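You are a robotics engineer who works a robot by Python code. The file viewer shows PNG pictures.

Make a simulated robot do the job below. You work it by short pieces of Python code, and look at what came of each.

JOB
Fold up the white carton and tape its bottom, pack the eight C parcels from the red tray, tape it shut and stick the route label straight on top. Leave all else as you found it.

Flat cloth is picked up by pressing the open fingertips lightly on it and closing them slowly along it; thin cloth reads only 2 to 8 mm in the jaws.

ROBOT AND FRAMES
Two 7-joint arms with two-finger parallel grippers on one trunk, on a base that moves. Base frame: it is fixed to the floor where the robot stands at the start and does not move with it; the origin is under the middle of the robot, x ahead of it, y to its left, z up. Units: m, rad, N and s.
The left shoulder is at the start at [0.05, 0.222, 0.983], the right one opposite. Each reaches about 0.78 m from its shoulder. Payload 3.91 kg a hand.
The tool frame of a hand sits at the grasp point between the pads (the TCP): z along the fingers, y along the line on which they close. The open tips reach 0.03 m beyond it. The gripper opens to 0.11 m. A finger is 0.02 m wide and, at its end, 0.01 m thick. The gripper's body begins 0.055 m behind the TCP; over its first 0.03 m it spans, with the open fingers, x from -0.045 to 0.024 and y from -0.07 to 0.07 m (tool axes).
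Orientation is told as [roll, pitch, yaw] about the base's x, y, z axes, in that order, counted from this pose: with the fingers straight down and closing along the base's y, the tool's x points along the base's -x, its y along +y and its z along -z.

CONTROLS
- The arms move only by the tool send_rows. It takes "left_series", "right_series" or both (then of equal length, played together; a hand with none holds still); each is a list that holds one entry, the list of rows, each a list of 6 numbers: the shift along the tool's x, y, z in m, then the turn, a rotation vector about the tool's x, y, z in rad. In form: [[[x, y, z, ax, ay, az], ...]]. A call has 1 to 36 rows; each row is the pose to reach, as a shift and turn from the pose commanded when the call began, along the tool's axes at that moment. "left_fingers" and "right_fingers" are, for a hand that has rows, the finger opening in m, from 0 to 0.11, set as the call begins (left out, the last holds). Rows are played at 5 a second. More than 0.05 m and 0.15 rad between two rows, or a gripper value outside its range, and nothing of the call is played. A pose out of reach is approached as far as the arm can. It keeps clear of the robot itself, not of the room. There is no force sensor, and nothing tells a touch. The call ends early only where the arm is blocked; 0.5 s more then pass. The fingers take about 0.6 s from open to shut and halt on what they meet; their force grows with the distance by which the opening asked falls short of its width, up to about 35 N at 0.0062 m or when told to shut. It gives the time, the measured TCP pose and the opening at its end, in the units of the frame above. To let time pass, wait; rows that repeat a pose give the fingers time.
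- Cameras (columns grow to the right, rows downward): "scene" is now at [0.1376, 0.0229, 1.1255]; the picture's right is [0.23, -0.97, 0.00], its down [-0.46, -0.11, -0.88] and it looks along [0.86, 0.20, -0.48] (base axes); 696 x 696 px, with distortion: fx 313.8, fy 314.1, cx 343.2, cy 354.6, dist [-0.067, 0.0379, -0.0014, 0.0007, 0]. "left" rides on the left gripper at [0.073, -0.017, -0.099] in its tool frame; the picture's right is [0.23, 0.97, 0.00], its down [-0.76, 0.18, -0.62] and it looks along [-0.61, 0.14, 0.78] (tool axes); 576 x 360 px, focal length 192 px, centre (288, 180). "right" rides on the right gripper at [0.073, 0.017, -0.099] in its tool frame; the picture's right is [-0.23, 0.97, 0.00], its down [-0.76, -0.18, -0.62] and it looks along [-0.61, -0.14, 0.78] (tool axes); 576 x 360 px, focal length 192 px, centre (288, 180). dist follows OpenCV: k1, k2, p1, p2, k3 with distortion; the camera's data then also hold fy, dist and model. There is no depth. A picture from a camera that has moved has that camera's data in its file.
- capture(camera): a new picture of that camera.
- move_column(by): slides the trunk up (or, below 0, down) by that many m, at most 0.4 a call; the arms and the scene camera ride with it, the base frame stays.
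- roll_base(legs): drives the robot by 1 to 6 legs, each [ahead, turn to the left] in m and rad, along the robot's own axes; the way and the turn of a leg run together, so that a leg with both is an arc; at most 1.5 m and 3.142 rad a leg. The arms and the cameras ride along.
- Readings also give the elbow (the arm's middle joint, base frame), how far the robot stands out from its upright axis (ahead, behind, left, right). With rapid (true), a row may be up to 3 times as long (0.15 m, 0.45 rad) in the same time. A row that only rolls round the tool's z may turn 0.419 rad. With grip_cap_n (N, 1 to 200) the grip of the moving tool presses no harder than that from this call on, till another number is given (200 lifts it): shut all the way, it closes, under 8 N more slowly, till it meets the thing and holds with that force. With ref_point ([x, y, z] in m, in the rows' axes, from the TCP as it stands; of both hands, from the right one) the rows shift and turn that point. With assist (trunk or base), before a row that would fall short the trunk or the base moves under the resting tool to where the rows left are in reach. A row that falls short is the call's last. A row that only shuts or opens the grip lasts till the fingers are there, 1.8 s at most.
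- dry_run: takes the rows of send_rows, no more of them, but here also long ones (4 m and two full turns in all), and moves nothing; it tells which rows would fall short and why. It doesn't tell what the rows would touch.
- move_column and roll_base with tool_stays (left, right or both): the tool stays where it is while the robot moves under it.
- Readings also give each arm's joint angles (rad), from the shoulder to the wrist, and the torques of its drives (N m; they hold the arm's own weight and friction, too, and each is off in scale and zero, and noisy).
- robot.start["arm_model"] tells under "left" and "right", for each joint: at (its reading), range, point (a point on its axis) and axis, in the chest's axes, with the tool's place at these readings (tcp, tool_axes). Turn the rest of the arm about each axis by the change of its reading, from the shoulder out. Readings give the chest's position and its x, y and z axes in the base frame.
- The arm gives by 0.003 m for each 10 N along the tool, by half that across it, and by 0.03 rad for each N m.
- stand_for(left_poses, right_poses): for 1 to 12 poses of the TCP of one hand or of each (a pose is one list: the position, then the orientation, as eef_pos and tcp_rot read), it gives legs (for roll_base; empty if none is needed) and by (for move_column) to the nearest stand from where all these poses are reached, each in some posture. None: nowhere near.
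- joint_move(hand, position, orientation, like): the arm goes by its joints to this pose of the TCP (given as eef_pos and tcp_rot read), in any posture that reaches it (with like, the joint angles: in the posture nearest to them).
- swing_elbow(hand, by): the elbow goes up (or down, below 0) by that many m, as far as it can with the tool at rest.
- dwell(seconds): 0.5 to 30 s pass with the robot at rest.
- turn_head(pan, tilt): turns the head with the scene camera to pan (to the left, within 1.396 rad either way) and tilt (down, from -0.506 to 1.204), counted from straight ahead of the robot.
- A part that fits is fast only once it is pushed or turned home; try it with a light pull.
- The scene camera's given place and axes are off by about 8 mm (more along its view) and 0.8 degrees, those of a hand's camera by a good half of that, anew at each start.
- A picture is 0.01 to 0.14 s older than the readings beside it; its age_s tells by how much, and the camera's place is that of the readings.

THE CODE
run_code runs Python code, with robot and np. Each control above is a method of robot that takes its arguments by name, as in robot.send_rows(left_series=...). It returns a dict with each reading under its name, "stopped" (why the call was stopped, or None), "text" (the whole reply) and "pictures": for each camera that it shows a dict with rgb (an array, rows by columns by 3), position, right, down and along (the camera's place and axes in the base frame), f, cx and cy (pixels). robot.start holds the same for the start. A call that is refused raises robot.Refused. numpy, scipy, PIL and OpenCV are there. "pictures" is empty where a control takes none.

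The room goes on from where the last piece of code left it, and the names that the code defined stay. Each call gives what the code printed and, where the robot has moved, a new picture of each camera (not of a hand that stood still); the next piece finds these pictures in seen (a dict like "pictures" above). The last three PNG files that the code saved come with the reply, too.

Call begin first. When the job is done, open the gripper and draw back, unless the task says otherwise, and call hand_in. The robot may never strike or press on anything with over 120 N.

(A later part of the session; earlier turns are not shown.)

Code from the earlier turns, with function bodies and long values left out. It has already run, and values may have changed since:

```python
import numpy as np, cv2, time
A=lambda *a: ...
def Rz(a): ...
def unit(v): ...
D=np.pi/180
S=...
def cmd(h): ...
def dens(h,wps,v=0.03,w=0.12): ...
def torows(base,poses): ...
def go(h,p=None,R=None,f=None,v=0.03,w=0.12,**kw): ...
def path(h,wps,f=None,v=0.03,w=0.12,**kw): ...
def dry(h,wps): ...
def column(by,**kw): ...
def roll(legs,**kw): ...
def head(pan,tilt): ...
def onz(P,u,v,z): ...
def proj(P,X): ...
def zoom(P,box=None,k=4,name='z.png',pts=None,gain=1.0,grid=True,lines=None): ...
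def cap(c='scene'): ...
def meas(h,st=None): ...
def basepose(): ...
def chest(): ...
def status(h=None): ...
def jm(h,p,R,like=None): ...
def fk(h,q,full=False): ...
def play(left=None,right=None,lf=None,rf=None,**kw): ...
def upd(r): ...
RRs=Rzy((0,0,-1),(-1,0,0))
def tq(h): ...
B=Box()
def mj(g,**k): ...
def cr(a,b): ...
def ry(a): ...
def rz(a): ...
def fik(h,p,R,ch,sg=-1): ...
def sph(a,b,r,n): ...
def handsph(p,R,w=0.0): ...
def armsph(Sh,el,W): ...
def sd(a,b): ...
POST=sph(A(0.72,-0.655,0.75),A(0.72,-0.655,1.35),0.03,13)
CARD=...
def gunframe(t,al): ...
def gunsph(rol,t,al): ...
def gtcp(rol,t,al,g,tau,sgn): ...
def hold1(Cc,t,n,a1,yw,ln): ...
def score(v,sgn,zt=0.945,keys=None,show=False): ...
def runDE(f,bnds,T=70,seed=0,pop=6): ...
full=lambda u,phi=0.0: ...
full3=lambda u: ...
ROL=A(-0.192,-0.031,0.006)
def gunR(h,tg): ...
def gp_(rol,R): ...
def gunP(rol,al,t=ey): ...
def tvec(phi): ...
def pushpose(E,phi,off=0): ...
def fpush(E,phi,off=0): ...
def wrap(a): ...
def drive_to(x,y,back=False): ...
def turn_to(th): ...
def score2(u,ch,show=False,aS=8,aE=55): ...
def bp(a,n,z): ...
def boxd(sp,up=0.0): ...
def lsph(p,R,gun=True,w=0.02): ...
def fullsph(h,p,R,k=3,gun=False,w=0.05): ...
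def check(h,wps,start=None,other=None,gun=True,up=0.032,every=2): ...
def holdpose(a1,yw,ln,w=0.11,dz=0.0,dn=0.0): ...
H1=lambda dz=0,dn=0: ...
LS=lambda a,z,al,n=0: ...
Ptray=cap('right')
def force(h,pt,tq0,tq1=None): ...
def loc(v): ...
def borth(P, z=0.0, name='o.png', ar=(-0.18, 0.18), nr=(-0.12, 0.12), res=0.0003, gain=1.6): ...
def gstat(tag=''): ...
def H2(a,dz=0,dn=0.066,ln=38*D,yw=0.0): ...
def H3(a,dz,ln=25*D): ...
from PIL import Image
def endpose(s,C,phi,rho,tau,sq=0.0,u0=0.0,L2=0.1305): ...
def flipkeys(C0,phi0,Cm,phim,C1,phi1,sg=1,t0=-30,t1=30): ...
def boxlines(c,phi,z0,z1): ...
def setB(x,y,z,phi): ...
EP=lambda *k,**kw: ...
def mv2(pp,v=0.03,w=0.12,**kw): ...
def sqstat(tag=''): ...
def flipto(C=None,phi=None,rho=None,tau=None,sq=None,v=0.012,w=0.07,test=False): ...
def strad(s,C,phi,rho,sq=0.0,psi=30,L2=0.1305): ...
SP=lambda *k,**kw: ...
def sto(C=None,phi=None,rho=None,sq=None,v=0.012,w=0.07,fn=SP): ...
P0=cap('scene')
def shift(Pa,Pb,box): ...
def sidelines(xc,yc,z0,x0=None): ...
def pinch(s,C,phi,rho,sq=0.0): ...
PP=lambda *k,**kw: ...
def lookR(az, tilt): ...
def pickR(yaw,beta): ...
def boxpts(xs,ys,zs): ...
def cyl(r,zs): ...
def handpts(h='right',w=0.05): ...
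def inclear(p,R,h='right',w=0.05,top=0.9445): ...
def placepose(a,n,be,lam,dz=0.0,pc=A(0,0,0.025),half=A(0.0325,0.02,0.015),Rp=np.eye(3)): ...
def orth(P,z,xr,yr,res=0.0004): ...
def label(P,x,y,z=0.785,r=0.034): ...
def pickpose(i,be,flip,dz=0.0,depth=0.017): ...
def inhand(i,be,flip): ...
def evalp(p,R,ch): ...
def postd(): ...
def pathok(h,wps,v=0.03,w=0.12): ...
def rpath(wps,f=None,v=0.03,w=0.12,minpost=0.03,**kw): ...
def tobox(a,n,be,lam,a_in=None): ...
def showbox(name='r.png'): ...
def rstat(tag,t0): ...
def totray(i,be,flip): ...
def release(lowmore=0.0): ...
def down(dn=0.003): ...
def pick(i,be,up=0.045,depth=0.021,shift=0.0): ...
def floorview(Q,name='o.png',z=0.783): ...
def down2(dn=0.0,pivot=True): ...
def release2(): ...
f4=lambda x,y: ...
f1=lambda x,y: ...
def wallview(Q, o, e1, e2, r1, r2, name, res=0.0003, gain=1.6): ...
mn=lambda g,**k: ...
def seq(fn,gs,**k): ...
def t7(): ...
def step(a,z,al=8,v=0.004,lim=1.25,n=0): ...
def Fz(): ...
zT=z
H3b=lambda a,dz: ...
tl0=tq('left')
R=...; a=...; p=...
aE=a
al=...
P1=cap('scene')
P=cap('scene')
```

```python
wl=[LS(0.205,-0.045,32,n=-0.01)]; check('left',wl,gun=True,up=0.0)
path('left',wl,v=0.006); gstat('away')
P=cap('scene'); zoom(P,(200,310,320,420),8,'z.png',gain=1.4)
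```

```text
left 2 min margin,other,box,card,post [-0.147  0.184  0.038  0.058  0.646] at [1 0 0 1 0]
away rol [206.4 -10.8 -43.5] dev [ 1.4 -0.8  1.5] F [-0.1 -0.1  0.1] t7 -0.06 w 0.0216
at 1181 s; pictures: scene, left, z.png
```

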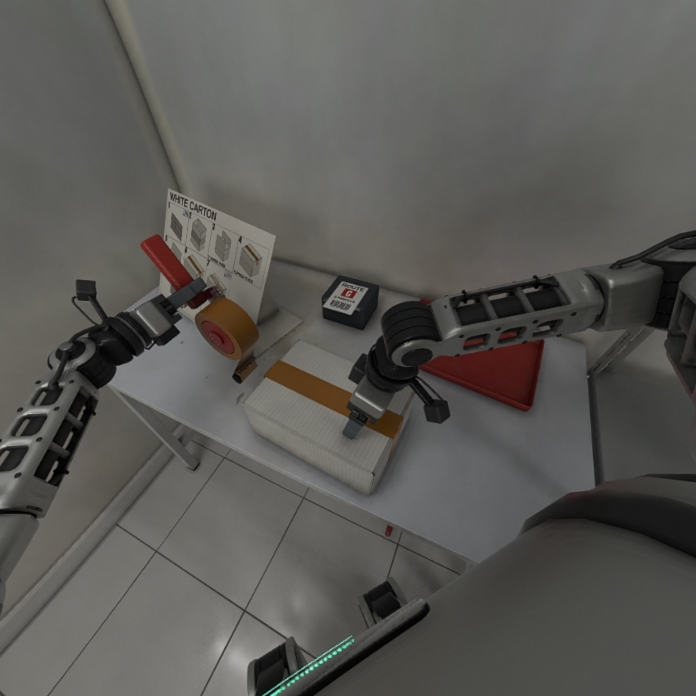

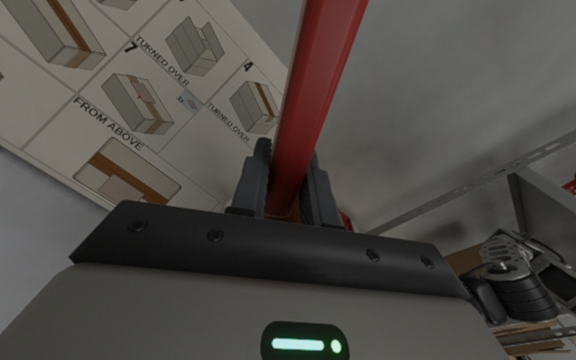

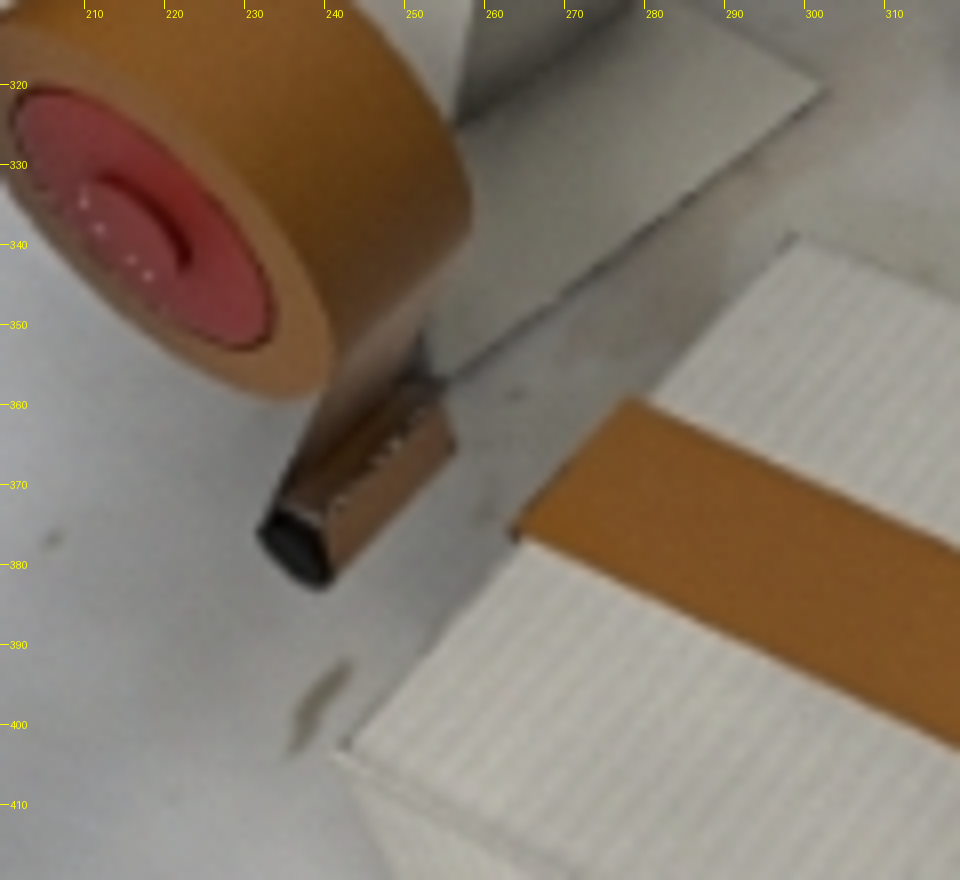

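```python
rpath([H3b(-0.075,0.004)],v=0.004); rpath([H3b(-0.07,0.06)],v=0.015)
tb=A(-np.sin(0.878),np.cos(0.878),0); b=basepose(); rolc=A(b[0],b[1],0.95)+Rz(b[2])@A(0.522,0.169,0)
wl=[LS(0.21,0.06,35,n=-0.03),gunP(A(0.62,0.13,0.95),42,unit(B.t+tb)),gunP(rolc,45,tb)]
o=check('left',wl,gun=True,up=0.0)
tr=dens('left',wl,0.03,0.1); t=robot.dry_run(left_series=[torows(S.cmd['left'],tr)])['text']; print(len(tr),t)
if 'every' in t: play(left=tr)
rpath([(A(0.75,-0.10,1.04),pickR(60,10)),(A(0.76,-0.07,1.05),pickR(55,15))],f=0.0)
column(1.24-chest()[0][2])
P=cap('scene'); zoom(P,(200,300,460,530),3.8,'z.png',gain=1.4); status()
```

```text
left 15 min margin,other,box,card,post [-0.251  0.202  0.064  0.069  0.665] at [1 2 0 0 0]
15 every row is in reach
left p [0.4237 0.2408 1.1428] z [ 0.64  0.77 -0.  ] y [ 0.54 -0.45  0.71] w 0.0216 err mm [0. 0. 0.] deg [0. 0. 0.] 
   q [0.162, 0.094, 0.192, 2.203, -2.855, 0.82, 0.648] elb [ 0.189 -0.09   0.949] tq [9.76, 1.85, 1.1, 6.94, 0.49, -1.63, 0.38]
right p [ 0.7602 -0.0697  1.0838] z [ 0.15  0.21 -0.97] y [-0.82  0.57 -0.  ] w 0.0 err mm [0. 0. 0.] deg [0. 0. 0.] 
   q [1.51, 0.747, -1.396, 1.78, 1.34, -1.557, 0.93] elb [ 0.805 -0.384  1.228] tq [17.44, 0.14, 4.35, -0.06, -0.16, 0.16, 0.02]
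t 1190.1 base [ 0.3088 -0.3368  0.878 ] chest z 1.2374
at 1190 s; pictures: scene, right, left, z.png
```

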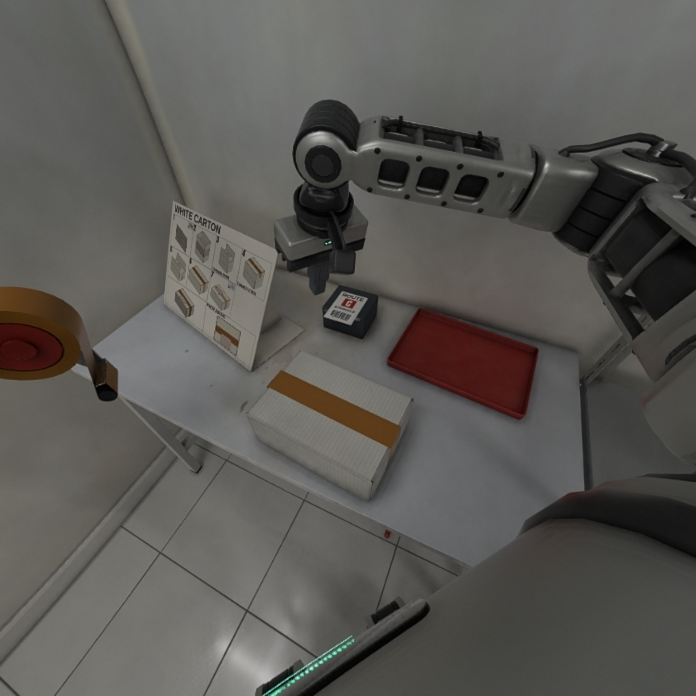

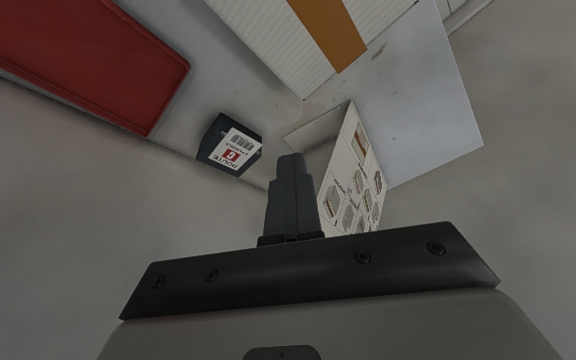

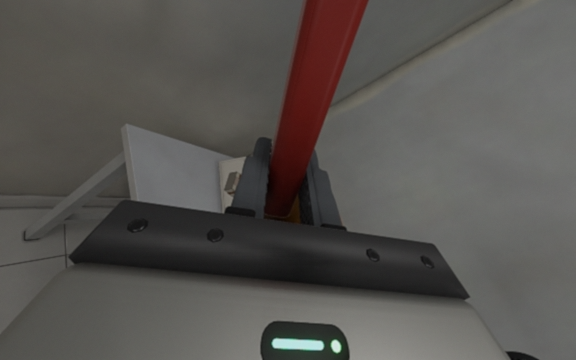

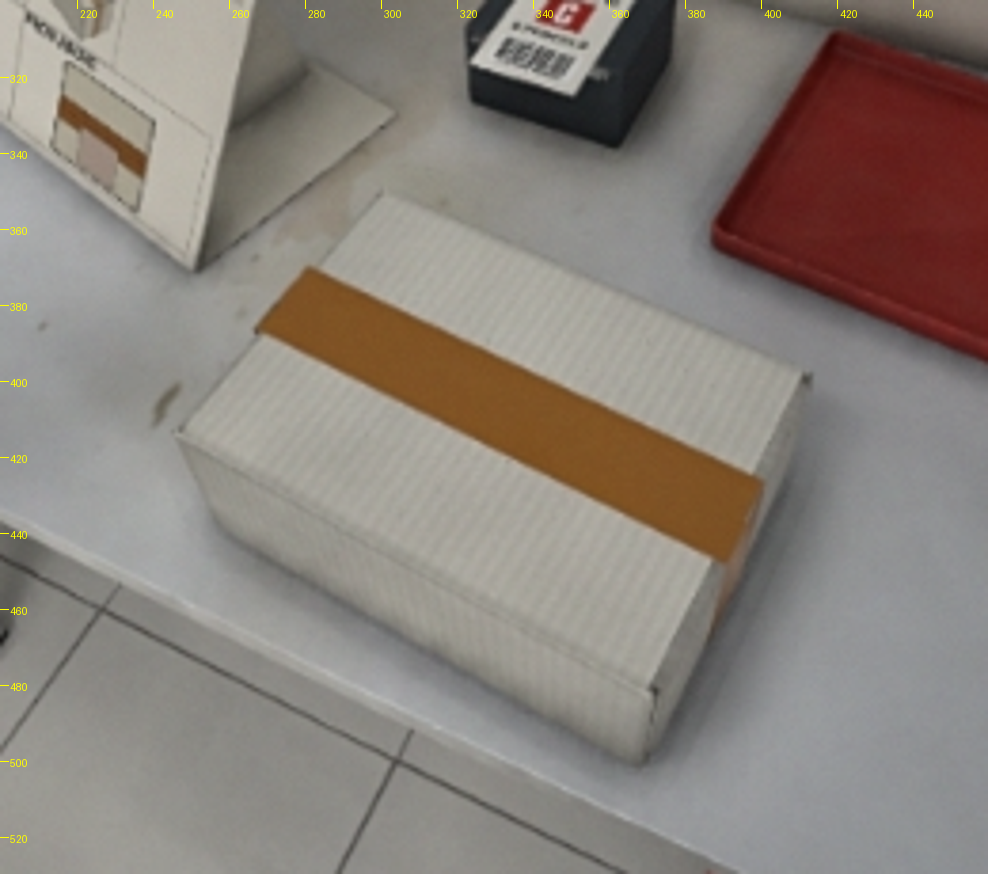

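```python
G4=cap('left')
p,R=cmd('left'); r=jm('left',p-A(0,0,0.02),R,like=[1.06,1.26,-1.5,2.15,-0.56,-0.95,-0.46]); status('left')
G5=cap('left'); print(shift(G4,G5,(262,150,310,215)))
if S.last['left_joint angles'][5]<0 and abs(S.last['left_width']-0.0216)<0.001:
    roll([[-0.07,0]]); drive_to(0.20,-0.115); turn_to(0.0); head(0.2,0.8)
status()
```

```text
Traceback (most recent call last):
  File "code180", line 2, in <module>
    p,R=cmd('left'); r=jm('left',p-A(0,0,0.02),R,like=[1.06,1.26,-1.5,2.15,-0.56,-0.95,-0.46]); status('left')
                       ~~^^^^^^^^^^^^^^^^^^^^^^^^^^^^^^^^^^^^^^^^^^^^^^^^^^^^^^^^^^^^^^^^^^^^^
Refused: it found no way there; nothing moved
at 1190 s; pictures: scene
```

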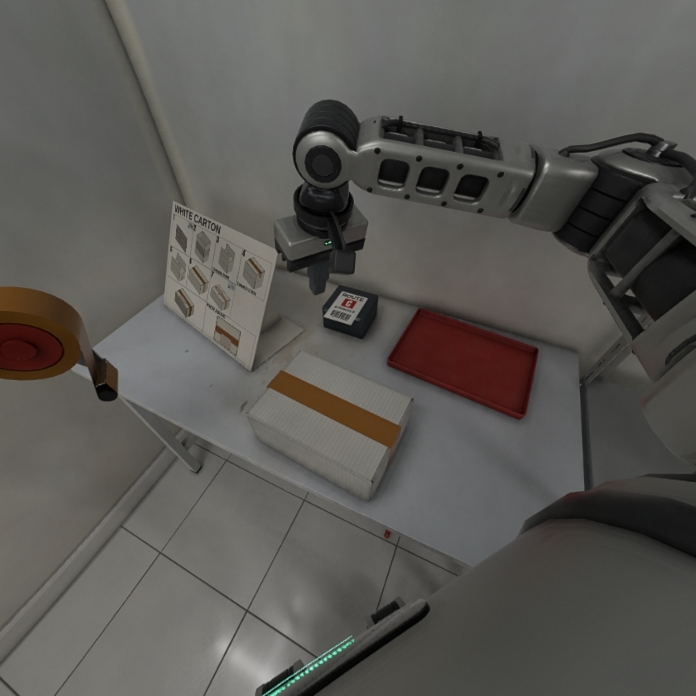

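```python
def fkw(h,q):
    cp,cR=chest(); P_,Rt=fk(h,q); return cp+cR@P_,cR@Rt
def jcheck(q0,q1):
    ps=[fkw('left',q0+(q1-q0)*s) for s in np.linspace(0,1,15)]; a,b_=ps[0][0],ps[-1][0]
    dev=max(np.linalg.norm(np.cross(p-a,unit(b_-a))) for p,R in ps); sink=min(a[2],b_[2])-min(p[2] for p,R in ps)
    cp,cR=chest(); body=np.vstack([sph(cp+A(0,0,-0.35),cp+A(0,0,0.2),0.17,5)]); so=fullsph('right',*cmd('right'),k=4)[0]
    gs=[lsph(p,R,True) for p,R in ps]
    print('end',np.round(b_,3),'dev %.3f sink %.3f body %.2f other %.2f card %.2f low %.2f'%(dev,sink,min(sd(g,body) for g in gs),min(sd(g,so) for g in gs),min(sd(g,CARD) for g in gs),min((g[:,2]-g[:,3]).min() for g in gs)))
q0=np.array(S.last['left_joint angles']); qa=A(0.35,0.45,-0.3,1.85,-2.3,0.25,0.4); qb=A(0.6,0.8,-0.8,1.9,-1.2,-0.45,-0.4); qc=A(1.06,1.26,-1.5,2.15,-0.56,-0.95,-0.46)
jcheck(q0,qc); jcheck(q0,qa); jcheck(qa,qb); jcheck(qb,qc); jcheck(q0,qb)
```

```text
end [0.421 0.241 1.105] dev 0.240 sink 0.000 body 0.17 other 0.03 card 0.22 low 0.94
end [0.557 0.2   1.137] dev 0.019 sink 0.000 body 0.21 other 0.15 card 0.17 low 0.96
end [0.541 0.196 1.172] dev 0.037 sink 0.000 body 0.24 other 0.11 card 0.16 low 0.96
end [0.421 0.241 1.105] dev 0.005 sink 0.000 body 0.22 other 0.14 card 0.17 low 0.94
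end [0.541 0.196 1.172] dev 0.084 sink 0.000 body 0.21 other 0.08 card 0.17 low 0.97
at 1190 s; pictures: none, as the robot has not moved
```

```python
for q in(qa,qb,qc):
    p,R=fkw('left',q); jm('left',p,R,like=q); print(np.round(S.last['left_joint angles'],2),S.last['left_width'])
G5=cap('left'); Image.fromarray(np.clip(np.hstack([G4['rgb'][:260,160:420],G5['rgb'][:260,160:420]])*1.6,0,255).astype('uint8')).resize((1040,520),Image.BICUBIC).save('l.png')
status('left')
```

```text
Traceback (most recent call last):
  File "code182", line 2, in <module>
    p,R=fkw('left',q); jm('left',p,R,like=q); print(np.round(S.last['left_joint angles'],2),S.last['left_width'])
                       ~~^^^^^^^^^^^^^^^^^^^
Refused: it found no way there; nothing moved
at 1190 s; pictures: scene
```

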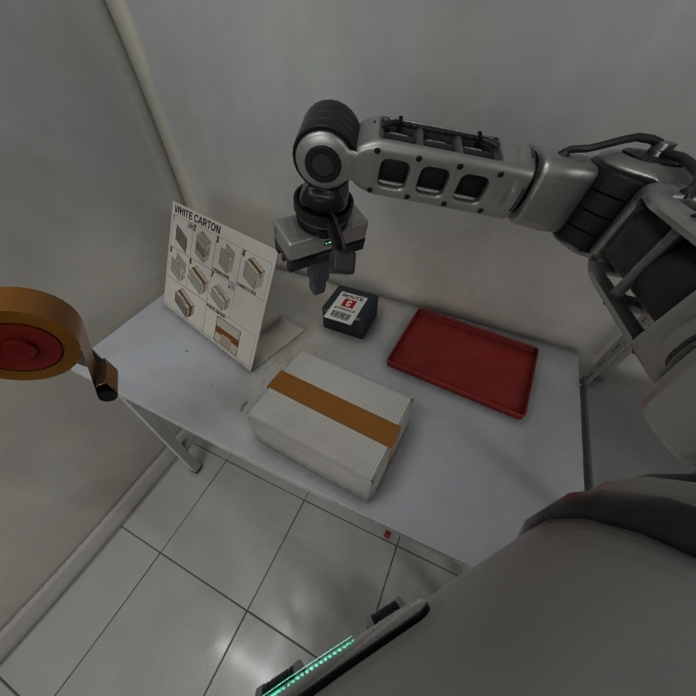

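```python
def jrows(q0,q1,n): return [fkw('left',q0+(q1-q0)*s) for s in np.linspace(0,1,n+1)[1:]]
tr=jrows(q0,qa,10); t=robot.dry_run(left_series=[torows(S.cmd['left'],tr)])['text']; print(t)
if 'every' in t: play(left=tr)
status('left')
```

```text
every row is in reach
left p [0.5549 0.2009 1.1363] z [0.91 0.36 0.21] y [ 0.18 -0.79  0.58] w 0.0216 err mm [-1.6  0.8 -1. ] deg [ 0.5 -0.2  0.1] 
   q [0.344, 0.445, -0.295, 1.848, -2.274, 0.243, 0.361] elb [0.149 0.004 0.99 ] tq [11.42, 1.82, 5.27, 6.55, 0.43, -1.57, 0.28]
t 1192.5 base [ 0.3088 -0.3368  0.878 ] chest z 1.2376
at 1193 s; pictures: scene, left
```

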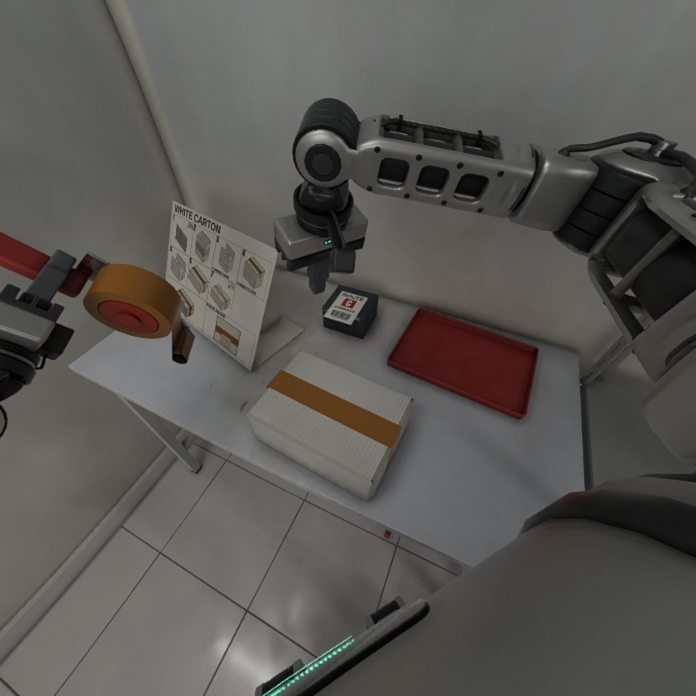

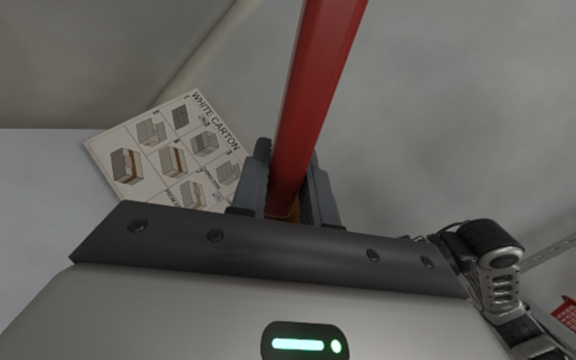

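```python
for q in(A(0.42,0.55,-0.45,1.86,-2.0,-0.25,0.15),qb,qc):
    tr=jrows(np.array(S.last['left_joint angles']),q,10); t=robot.dry_run(left_series=[torows(S.cmd['left'],tr)])['text']
    if 'every' not in t: print(t); break
    play(left=tr); print(np.round(S.last['left_joint angles'],2))
    if S.last['left_joint angles'][5]>0: break
status('left')
if S.last['left_joint angles'][5]<-0.5 and abs(S.last['left_width']-0.0216)<0.001:
    roll([[-0.07,0]]); drive_to(0.20,-0.115); turn_to(0.0); head(0.2,0.8); status()
```

```text
[ 0.4   0.51 -0.39  1.86 -2.21 -0.21  0.32]
[ 0.28  0.29 -0.18  1.91 -2.25  0.16  0.21]
left p [0.5389 0.1953 1.1729] z [0.82 0.43 0.39] y [ 0.15 -0.8   0.58] w 0.0216 err mm [-1.3 -0.4  0.3] deg [ 0.1 -0.   0.2] 
   q [0.283, 0.293, -0.183, 1.906, -2.248, 0.162, 0.208] elb [ 0.174 -0.03   0.966] tq [11.24, 0.43, 3.41, 6.64, 0.5, -1.6, 0.28]
t 1197.5 base [ 0.3088 -0.3368  0.878 ] chest z 1.2376
at 1198 s; pictures: scene, left
```

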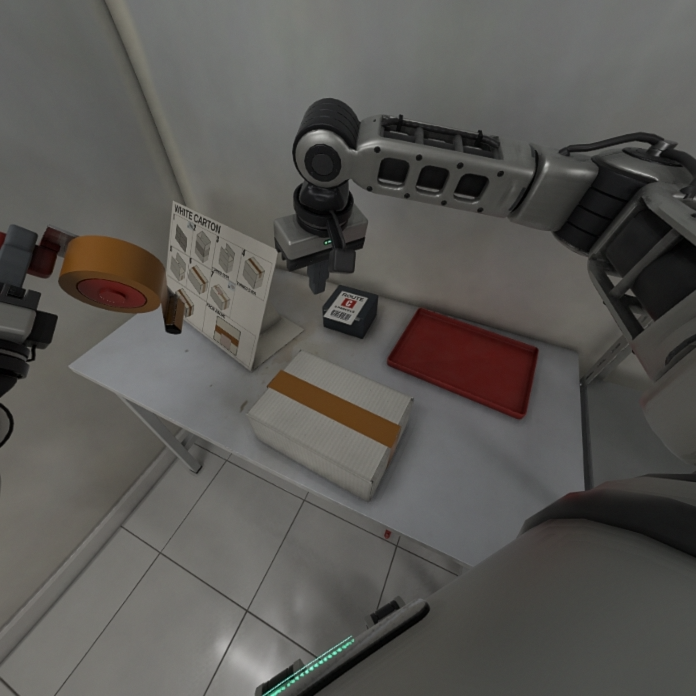

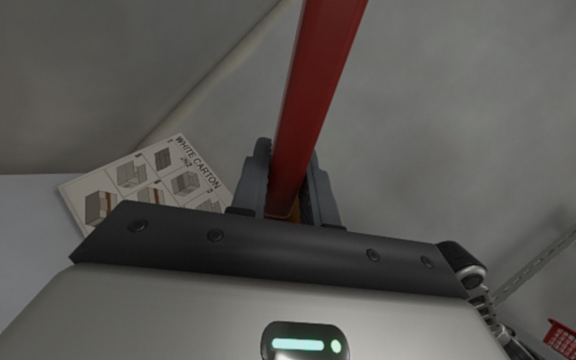

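```python
q1=np.array(S.last['left_joint angles']); qd=A(0.3,0.45,-0.35,1.75,-2.24,-0.9,0.3); qe=A(0.65,0.85,-0.9,1.9,-1.45,-1.0,-0.1)
jcheck(q1,qd); jcheck(qd,qe); jcheck(qe,qc)
for q in(qd,qe,qc):
    tr=jrows(np.array(S.last['left_joint angles']),q,12); t=robot.dry_run(left_series=[torows(S.cmd['left'],tr)])['text']
    gs=[lsph(p,R,True) for p,R in tr]; so=fullsph('right',*cmd('right'),k=4)[0]; c=min(sd(g,so) for g in gs)
    if 'every' not in t or c<0.03: print(t,c); break
    play(left=tr); print(np.round(S.last['left_joint angles'],2))
    if S.last['left_joint angles'][5]>0: break
status('left')
```

```text
end [0.427 0.211 1.217] dev 0.017 sink 0.000 body 0.24 other 0.14 card 0.18 low 1.00
end [0.468 0.219 1.225] dev 0.020 sink 0.000 body 0.24 other 0.20 card 0.24 low 1.00
end [0.42  0.241 1.105] dev 0.017 sink 0.000 body 0.22 other 0.20 card 0.23 low 0.94
[ 0.27  0.37 -0.26  1.75 -2.37 -0.84  0.38]
[ 0.26  0.27 -0.16  1.89 -2.17 -0.34  0.18]
Traceback (most recent call last):
  File "code185", line 7, in <module>
    play(left=tr); print(np.round(S.last['left_joint angles'],2))
    ~~~~^^^^^^^^^
Refused: row 11 steps farther than a row can; nothing moved
at 1204 s; pictures: scene, left
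```

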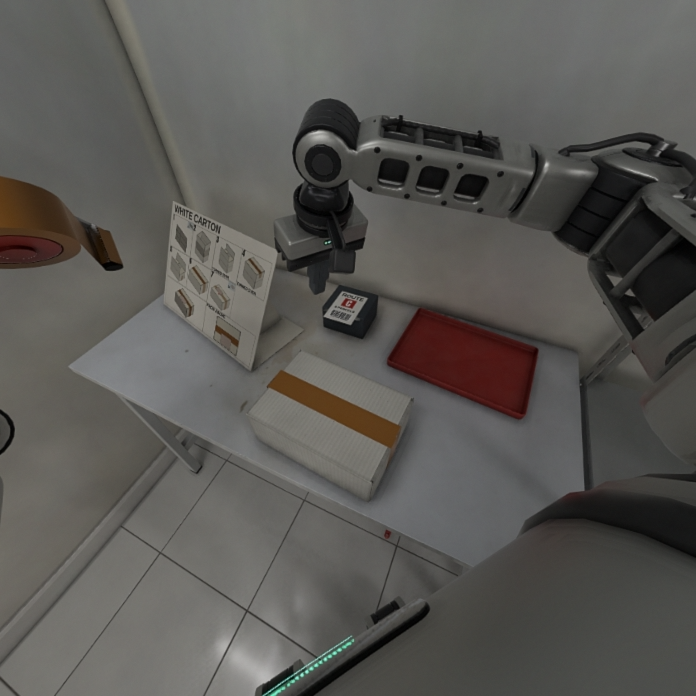

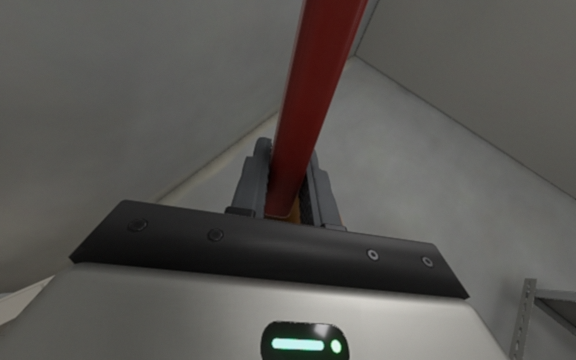

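```python
import inspect
status()
```

```text
left p [0.466  0.2196 1.2249] z [0.45 0.55 0.7 ] y [ 0.07 -0.81  0.59] w 0.0216 err mm [-1.6  0.9 -0. ] deg [ 0.1 -0.3  0. ] 
   q [0.257, 0.272, -0.157, 1.894, -2.173, -0.337, 0.18] elb [ 0.169 -0.038  0.964] tq [10.52, 0.87, 3.16, 6.77, 0.1, -1.14, 0.25]
right p [ 0.7606 -0.0696  1.084 ] z [ 0.15  0.21 -0.97] y [-0.82  0.57 -0.  ] w 0.0 err mm [0.5 0.1 0.2] deg [0. 0. 0.] 
   q [1.511, 0.747, -1.396, 1.778, 1.34, -1.559, 0.929] elb [ 0.807 -0.385  1.228] tq [16.9, 0.12, 4.14, -0.02, -0.26, 0.25, 0.04]
t 1203.7 base [ 0.3088 -0.3368  0.878 ] chest z 1.238
at 1204 s; pictures: none, as the robot has not moved
```

```python
print(robot.start["arm_model"]['left'])
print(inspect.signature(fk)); 
P=cap('scene'); zoom(P,None,1,'s.png')
print(chest())
```

```text
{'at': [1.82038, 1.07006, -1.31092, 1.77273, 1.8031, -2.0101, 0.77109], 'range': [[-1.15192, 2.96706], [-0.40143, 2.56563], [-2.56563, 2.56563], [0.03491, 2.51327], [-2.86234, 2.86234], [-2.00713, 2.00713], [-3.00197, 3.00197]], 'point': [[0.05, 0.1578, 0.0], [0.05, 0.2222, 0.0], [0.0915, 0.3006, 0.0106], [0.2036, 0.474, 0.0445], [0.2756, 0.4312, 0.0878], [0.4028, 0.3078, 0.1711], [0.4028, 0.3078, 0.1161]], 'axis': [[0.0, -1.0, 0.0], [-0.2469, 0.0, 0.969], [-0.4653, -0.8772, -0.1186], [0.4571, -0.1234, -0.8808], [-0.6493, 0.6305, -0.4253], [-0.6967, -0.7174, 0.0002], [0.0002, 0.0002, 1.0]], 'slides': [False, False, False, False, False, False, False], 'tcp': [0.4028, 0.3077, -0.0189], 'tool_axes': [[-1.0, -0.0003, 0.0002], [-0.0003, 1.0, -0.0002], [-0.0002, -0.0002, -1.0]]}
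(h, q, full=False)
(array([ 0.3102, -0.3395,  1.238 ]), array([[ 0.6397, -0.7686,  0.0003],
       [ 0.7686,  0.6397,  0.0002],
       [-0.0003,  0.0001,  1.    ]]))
at 1204 s; pictures: s.png
```

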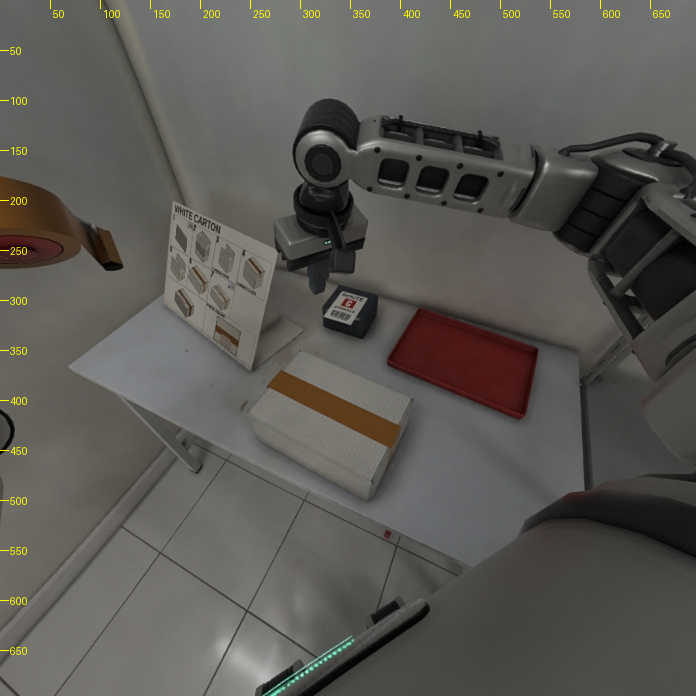

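```python
zoom(P,(340,490,440,580),8,'z1.png',gain=1.6); zoom(P,(230,330,430,510),4,'z2.png',gain=1.4)
```

```text
at 1204 s; pictures: z1.png, z2.png
```

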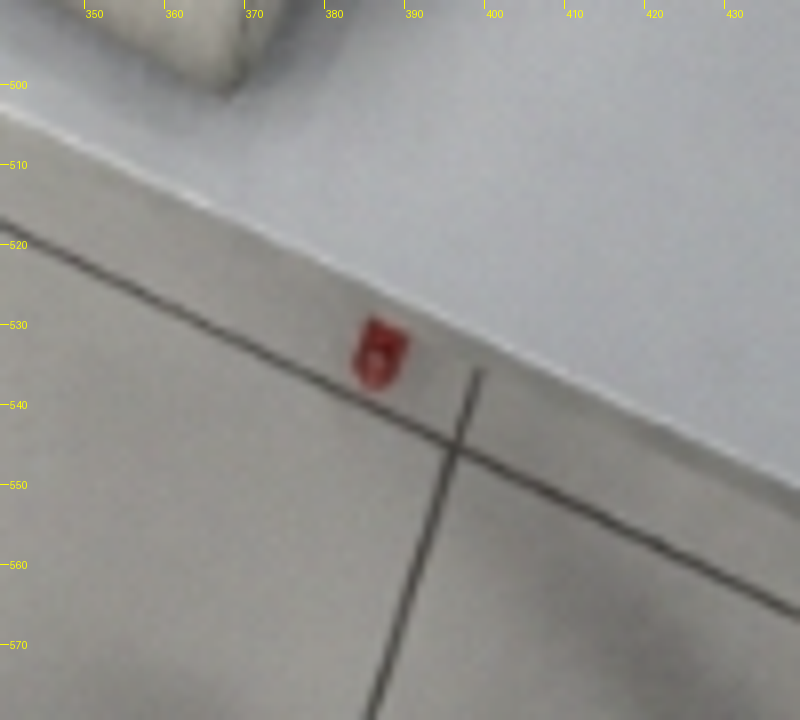

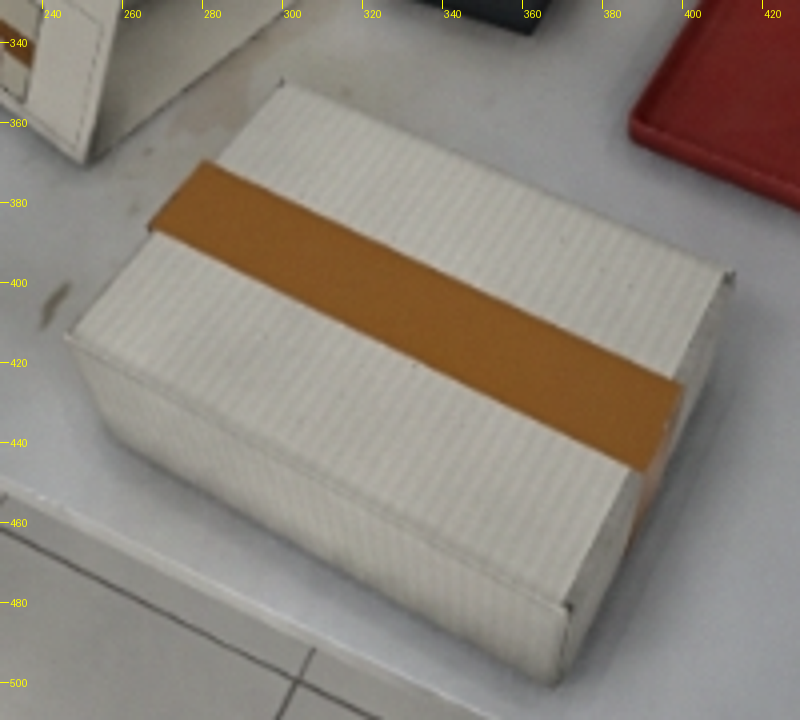

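```python
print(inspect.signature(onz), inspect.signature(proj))
try:
    X=onz(P,387,534,0.005)
except Exception as e:
    X=onz(P,(387,534),0.005)
print(X)
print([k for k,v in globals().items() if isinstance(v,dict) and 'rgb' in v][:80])
print(robot.start.keys(), robot.start['pictures']['scene'].keys())
```

```text
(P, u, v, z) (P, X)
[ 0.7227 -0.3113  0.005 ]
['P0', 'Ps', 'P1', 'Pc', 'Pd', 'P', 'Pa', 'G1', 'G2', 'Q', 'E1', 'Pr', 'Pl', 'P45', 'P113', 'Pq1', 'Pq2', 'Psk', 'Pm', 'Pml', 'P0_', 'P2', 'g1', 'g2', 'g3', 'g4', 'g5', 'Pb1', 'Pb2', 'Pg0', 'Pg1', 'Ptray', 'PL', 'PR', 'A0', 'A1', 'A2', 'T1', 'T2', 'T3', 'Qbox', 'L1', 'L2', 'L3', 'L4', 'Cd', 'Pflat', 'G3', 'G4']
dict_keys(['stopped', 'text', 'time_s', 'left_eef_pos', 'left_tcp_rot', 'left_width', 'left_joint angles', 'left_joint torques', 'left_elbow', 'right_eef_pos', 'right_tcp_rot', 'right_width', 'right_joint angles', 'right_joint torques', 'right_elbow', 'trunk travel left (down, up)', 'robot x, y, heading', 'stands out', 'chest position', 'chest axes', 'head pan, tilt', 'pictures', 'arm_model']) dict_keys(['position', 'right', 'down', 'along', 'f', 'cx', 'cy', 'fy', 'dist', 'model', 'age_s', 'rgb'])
at 1204 s; pictures: none, as the robot has not moved
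```

```python
Xf=X.copy()
def vis(Pq,X):
    c=np.array(Pq['position']); 
    d=X-c
    if d@np.array(Pq['along'])<0.1: return None
    uv=np.array(proj(Pq,X)).ravel(); H,W=Pq['rgb'].shape[:2]
    if not(0<uv[0]<W and 0<uv[1]<H): return None
    s=(0.74-c[2])/d[2]; xt=c+s*d
    return uv,xt
for k,v in list(globals().items()):
    if isinstance(v,dict) and 'rgb' in v:
        r=vis(v,Xf)
        if r is not None: print(k,np.round(r[0]),np.round(r[1],3),'FREE' if r[1][0]<0.56 else '')
```

```text
P0 [422. 542.] [ 0.485 -0.19   0.74 ] FREE
Ps [380. 540.] [ 0.51  -0.235  0.74 ] FREE
P1 [388. 532.] [ 0.548 -0.289  0.74 ] FREE
Pc [586. 694.] [ 0.379 -0.099  0.74 ] FREE
Pd [471. 533.] [ 0.387 -0.12   0.74 ] FREE
P [387. 534.] [ 0.553 -0.29   0.74 ] FREE
Pa [402. 529.] [ 0.493 -0.184  0.74 ] FREE
Q [264. 105.] [ 0.675 -0.173  0.74 ] 
Pr [199.  88.] [ 0.648 -0.309  0.74 ] 
Pl [316.  62.] [ 0.653 -0.102  0.74 ] 
P45 [380. 540.] [ 0.509 -0.235  0.74 ] FREE
P113 [380. 540.] [ 0.51  -0.235  0.74 ] FREE
Pq1 [380. 541.] [ 0.511 -0.235  0.74 ] FREE
Pq2 [379. 545.] [ 0.438 -0.236  0.74 ] FREE
Psk [378. 549.] [ 0.447 -0.238  0.74 ] FREE
Pm [379. 550.] [ 0.505 -0.239  0.74 ] FREE
Pml [319.  65.] [ 0.647 -0.113  0.74 ] 
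P0_ [378. 550.] [ 0.506 -0.239  0.74 ] FREE
P2 [426. 548.] [ 0.496 -0.182  0.74 ] FREE
g1 [98.  9.] [0.636 0.22  0.74 ] 
g3 [187.  81.] [0.621 0.049 0.74 ] 
g4 [122.  30.] [ 0.551 -0.007  0.74 ] FREE
Pb1 [242.   7.] [ 0.648 -0.468  0.74 ] 
Pb2 [229.  78.] [ 0.477 -0.596  0.74 ] FREE
Ptray [299. 112.] [ 0.813 -0.276  0.74 ] 
PL [200.  48.] [ 0.608 -0.058  0.74 ] 
A2 [207. 164.] [ 0.676 -0.269  0.74 ] 
T1 [282.   0.] [ 0.856 -0.306  0.74 ] 
Qbox [264. 105.] [ 0.675 -0.173  0.74 ] 
Pflat [394. 519.] [ 0.505 -0.204  0.74 ] FREE
at 1204 s; pictures: none, as the robot has not moved
```

```python
zoom(P0,(380,500,470,585),8,'z1.png',gain=1.5); zoom(Ptray,None,2,'z2.png')
```

```text
at 1204 s; pictures: z1.png, z2.png
```

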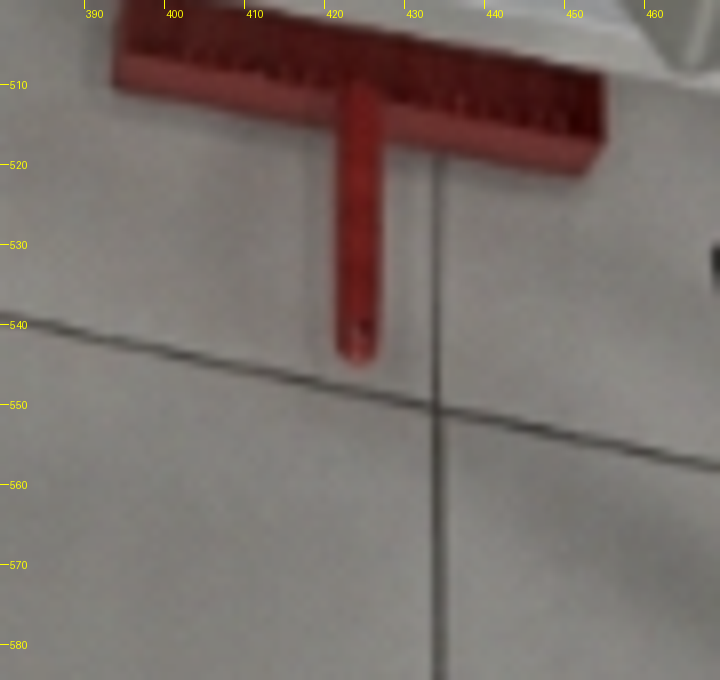

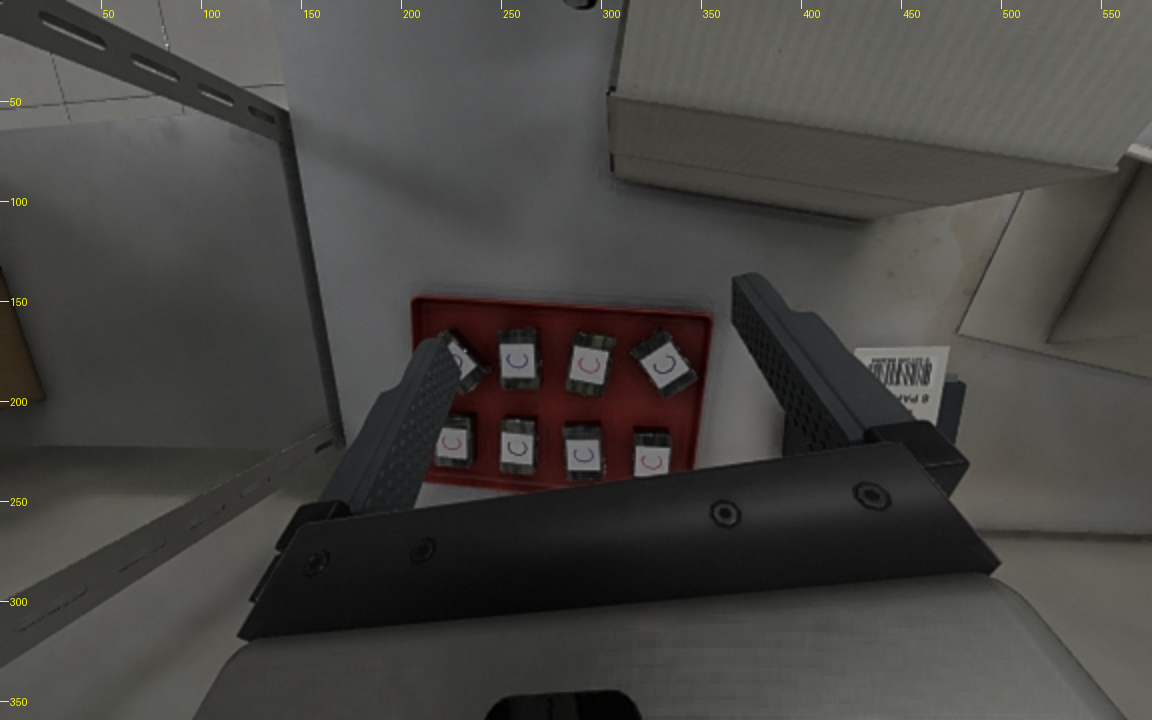

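```python
r=robot.swing_elbow(hand='left',by=0.2); upd(r); print(r['text'][:500]); status('left')
```

```text
time_s: 1206.2
left_eef_pos: [0.3283, 0.3981, 1.224]
left_tcp_rot: [2.446, 0.424, 0.203]
left_width: 0.0216
left_joint angles: [1.159, 0.972, -1.559, 1.895, -1.255, -1.332, -0.007]
left_joint torques: [11.97, 1.48, 8.77, 1.96, -0.79, -0.81, 0.25]
left_elbow: [0.0397, 0.1512, 1.1661]
right_eef_pos: [0.7183, 0.259, 1.0839]
right_tcp_rot: [-0.005, -0.261, 1.401]
right_width: 0.0
right_joint angles: [1.511, 0.745, -1.395, 1.778, 1.34, -1.559, 0.929]
right_joint torques: [17.15, 0.41, 4.16, -0.04, -0
left p [0.4659 0.2217 1.224 ] z [0.46 0.55 0.7 ] y [ 0.08 -0.81  0.58] w 0.0216 err mm [-1.7  3.1 -0.9] deg [ 0.2 -0.   0.1] 
   q [1.159, 0.972, -1.559, 1.895, -1.255, -1.332, -0.007] elb [0.1   0.12  1.166] tq [11.97, 1.48, 8.77, 1.96, -0.79, -0.81, 0.25]
t 1206.2 base [ 0.3088 -0.3368  0.878 ] chest z 1.2375
at 1206 s; pictures: scene
```

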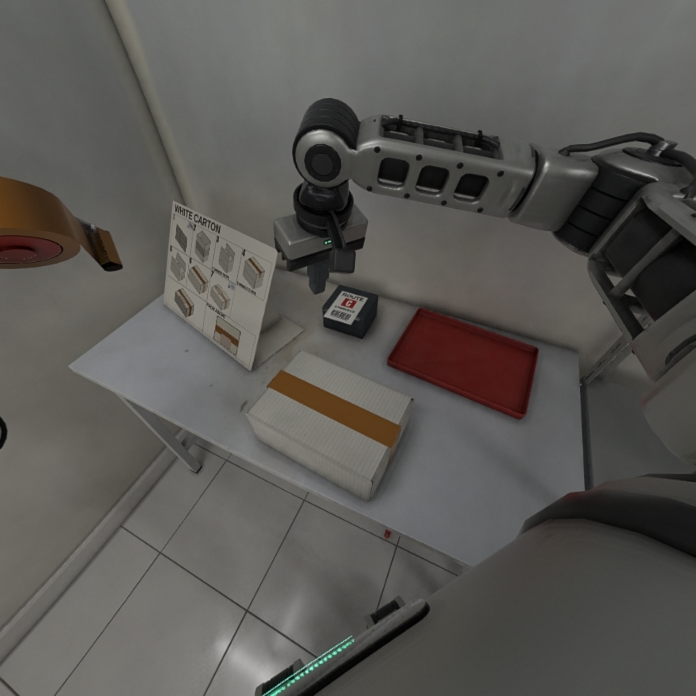

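```python
q0=np.array([1.159, 0.972, -1.559, 1.895, -1.255, -1.332, -0.007]); qc=np.array([1.06,1.26,-1.5,2.15,-0.56,-0.95,-0.46])
jcheck(q0,qc)
pe,Re=fkw('left',qc); print(pe,Re)
dry('left',[(pe,Re)])
path('left',[(pe,Re)],v=0.02,w=0.08); status('left')
```

```text
end [0.42  0.241 1.105] dev 0.018 sink 0.000 body 0.22 other 0.21 card 0.24 low 0.94
[0.4199 0.2411 1.105 ] [[-0.5433  0.5362  0.646 ]
 [ 0.4567 -0.4568  0.7633]
 [ 0.7044  0.7098  0.0033]]
every row is in reach
left p [0.4194 0.2431 1.1075] z [0.65 0.76 0.01] y [ 0.53 -0.46  0.71] w 0.0216 err mm [-0.5  2.   2.5] deg [ 0.2 -0.2  0. ] 
   q [1.161, 1.264, -1.62, 2.142, -0.578, -0.962, -0.41] elb [0.023 0.094 1.194] tq [10.25, 2.61, 8.28, 2.24, -1.11, -0.61, 0.35]
t 1209.4 base [ 0.3088 -0.3368  0.878 ] chest z 1.2417
at 1209 s; pictures: scene, left
```

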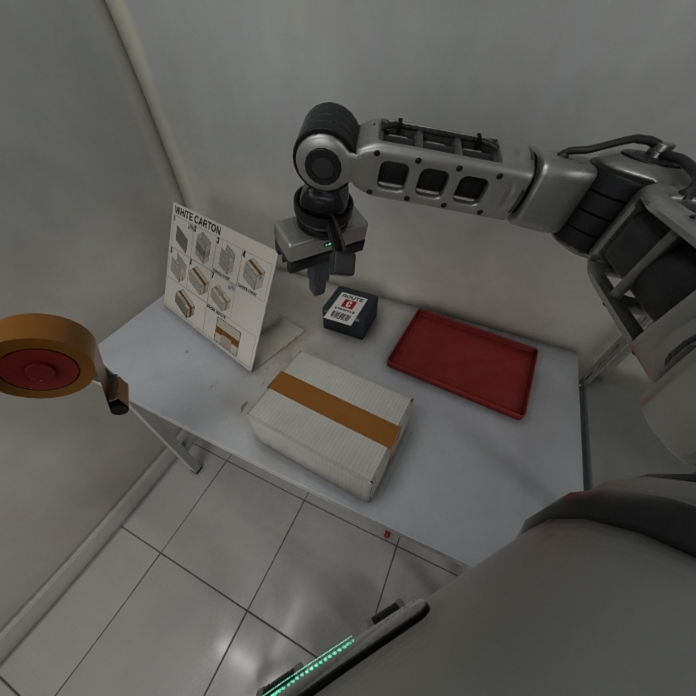

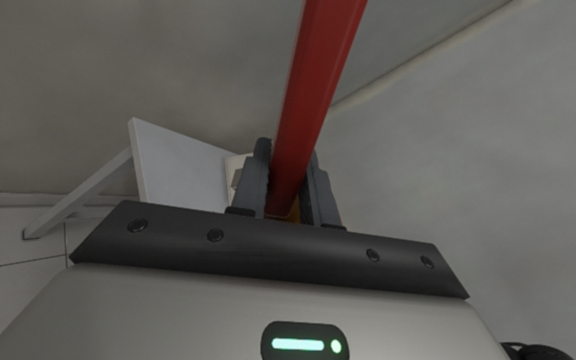

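```python
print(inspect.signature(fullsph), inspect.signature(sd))
sl=fullsph('left',*cmd('left'),k=3,gun=True,w=0.02)[0]; sr=fullsph('right',*cmd('right'),k=4,gun=False,w=0.02)[0]
b0=np.array(basepose()); 
def moved(s,b):
    t=s.copy(); d=b[2]-b0[2]; Rm=Rz(d)
    t[:,:3]=(s[:,:3]-A(b0[0],b0[1],0))@Rm.T+A(b[0],b[1],0); return t
def sweep(bs):
    for b in bs:
        l=moved(sl,b); r_=moved(sr,b)
        print(np.round(b,2),'L ymax %.2f low %.2f card %.2f | R card %.2f post %.2f xmax %.2f low %.2f'%((l[:,1]+l[:,3]).max(),(l[:,2]-l[:,3]).min(),sd(l,CARD),sd(r_,CARD),sd(r_,POST),(r_[:,0]+r_[:,3]).max(),(r_[:,2]-r_[:,3]).min()))
b1=b0+A(-0.07*np.cos(b0[2]),-0.07*np.sin(b0[2]),0); th=np.arctan2(-0.115-b1[1],0.2-b1[0])
sweep([b0,b1]+[A(b1[0],b1[1],t) for t in np.linspace(b1[2],th,4)]+[A(0.2,-0.115,t) for t in np.linspace(th,0,9)])
```

```text
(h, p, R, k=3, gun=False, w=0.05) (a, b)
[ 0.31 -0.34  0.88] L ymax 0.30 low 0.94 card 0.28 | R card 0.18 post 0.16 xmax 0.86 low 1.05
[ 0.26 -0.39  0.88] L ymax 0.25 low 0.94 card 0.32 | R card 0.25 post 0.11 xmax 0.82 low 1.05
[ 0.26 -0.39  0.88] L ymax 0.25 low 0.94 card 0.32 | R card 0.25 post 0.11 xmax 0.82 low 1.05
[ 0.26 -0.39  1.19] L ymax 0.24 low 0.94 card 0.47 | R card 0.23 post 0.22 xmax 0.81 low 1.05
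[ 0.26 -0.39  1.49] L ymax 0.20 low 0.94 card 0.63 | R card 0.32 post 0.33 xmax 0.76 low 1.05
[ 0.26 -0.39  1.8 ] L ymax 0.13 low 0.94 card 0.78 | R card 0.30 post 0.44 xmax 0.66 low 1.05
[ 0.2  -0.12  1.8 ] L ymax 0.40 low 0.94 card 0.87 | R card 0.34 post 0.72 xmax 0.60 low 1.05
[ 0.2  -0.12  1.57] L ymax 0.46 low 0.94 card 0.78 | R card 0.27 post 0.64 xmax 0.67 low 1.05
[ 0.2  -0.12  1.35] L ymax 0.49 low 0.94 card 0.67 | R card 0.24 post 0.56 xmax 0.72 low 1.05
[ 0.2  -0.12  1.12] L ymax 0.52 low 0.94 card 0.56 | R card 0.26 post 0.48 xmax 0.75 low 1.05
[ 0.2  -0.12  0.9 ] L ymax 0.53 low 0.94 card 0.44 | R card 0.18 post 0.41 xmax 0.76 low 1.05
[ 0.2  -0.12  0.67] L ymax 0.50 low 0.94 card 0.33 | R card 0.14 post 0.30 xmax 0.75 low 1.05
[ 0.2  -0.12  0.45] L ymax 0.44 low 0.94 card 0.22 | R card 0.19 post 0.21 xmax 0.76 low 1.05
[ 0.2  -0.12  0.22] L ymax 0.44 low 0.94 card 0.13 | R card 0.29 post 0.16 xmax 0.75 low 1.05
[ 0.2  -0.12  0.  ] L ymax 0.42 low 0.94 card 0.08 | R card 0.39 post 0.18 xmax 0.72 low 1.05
at 1209 s; pictures: none, as the robot has not moved
```

```python
roll([[-0.07,0]]); drive_to(0.20,-0.115); turn_to(0); head(0.2,0.8); status()
```

```text
at [ 0.1974 -0.1243  1.819 ]
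at [ 0.1955 -0.1242  0.003 ]
left p [0.7159 0.1675 1.1055] z [ 1.   -0.01  0.01] y [-0.01 -0.7   0.71] w 0.0216 err mm [ 0.   0.3 -0.1] deg [0. 0. 0.] 
   q [1.154, 1.262, -1.616, 2.138, -0.588, -0.965, -0.407] elb [0.348 0.378 1.194] tq [10.04, 2.16, 8.33, 2.18, -1.08, -0.62, 0.32]
right p [ 0.6944 -0.2945  1.083 ] z [ 0.26  0.02 -0.97] y [-0.08  1.   -0.  ] w 0.0 err mm [0.  0.3 0.2] deg [0. 0. 0.] 
   q [1.504, 0.745, -1.396, 1.778, 1.335, -1.553, 0.93] elb [ 0.48  -0.536  1.231] tq [16.87, 0.14, 4.16, 0.01, -0.24, 0.26, 0.05]
t 1223.2 base [ 0.1955 -0.1242  0.003 ] chest z 1.2401
at 1223 s; pictures: scene, right, left
```

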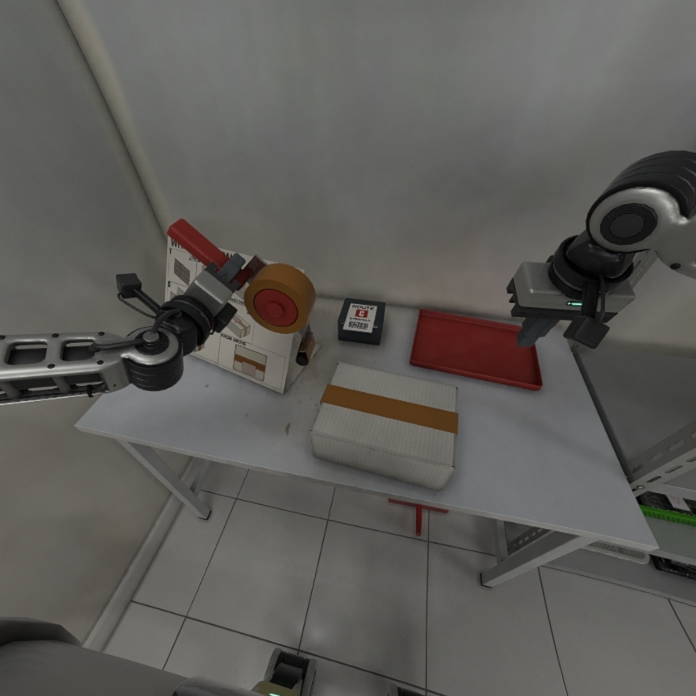

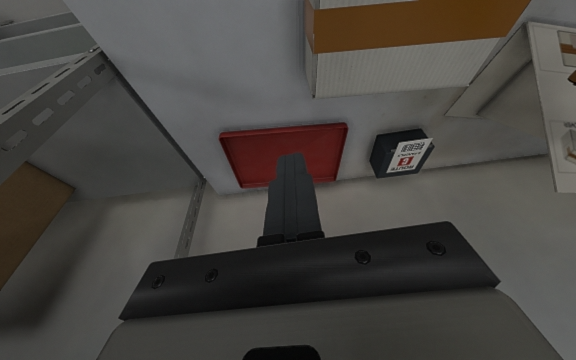

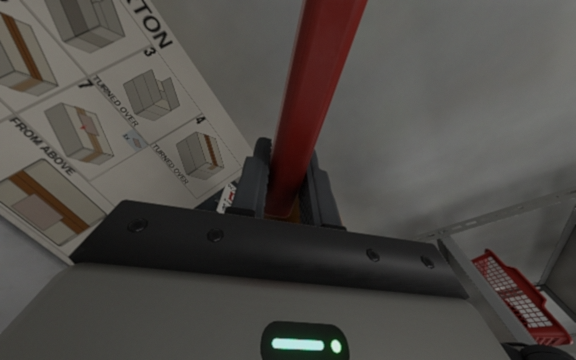

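```python
print(gunP(A(0.72,0.06,0.95),45)); print(cmd('left'))
W=[gunP(A(0.71,0.11,0.98),70),(A(0.60,0.24,1.04),Rz(-110*D)@RRs),(A(0.60,0.28,0.97),Rz(-50*D)@RRs),(A(0.64,0.31,0.92),RRs),(A(0.6725,0.330,0.84),RRs)]
out=check('left',W,up=0.0)
dry('left',W)
```

```text
(array([0.714 , 0.1738, 1.1077]), array([[ 0.    , -0.    ,  1.    ],
       [ 0.7071, -0.7071, -0.    ],
       [ 0.7071,  0.7071,  0.    ]]))
(array([0.7158, 0.1672, 1.1056]), array([[-0.0041, -0.0131,  0.9999],
       [ 0.7095, -0.7047, -0.0063],
       [ 0.7047,  0.7094,  0.0122]]))
left 42 min margin,other,box,card,post [0.238 0.275 0.099 0.058 0.678] at [21  0  0 24  0]
left hand would fall short: row 4, 5 (row 4: joint 5 at its end (1 is at the shoulder); short by 0.022 m and 1.78 rad; another posture of the arm reaches the last pose; with assist the robot looks for a place from which the rows are in reach)
at 1223 s; pictures: scene
```

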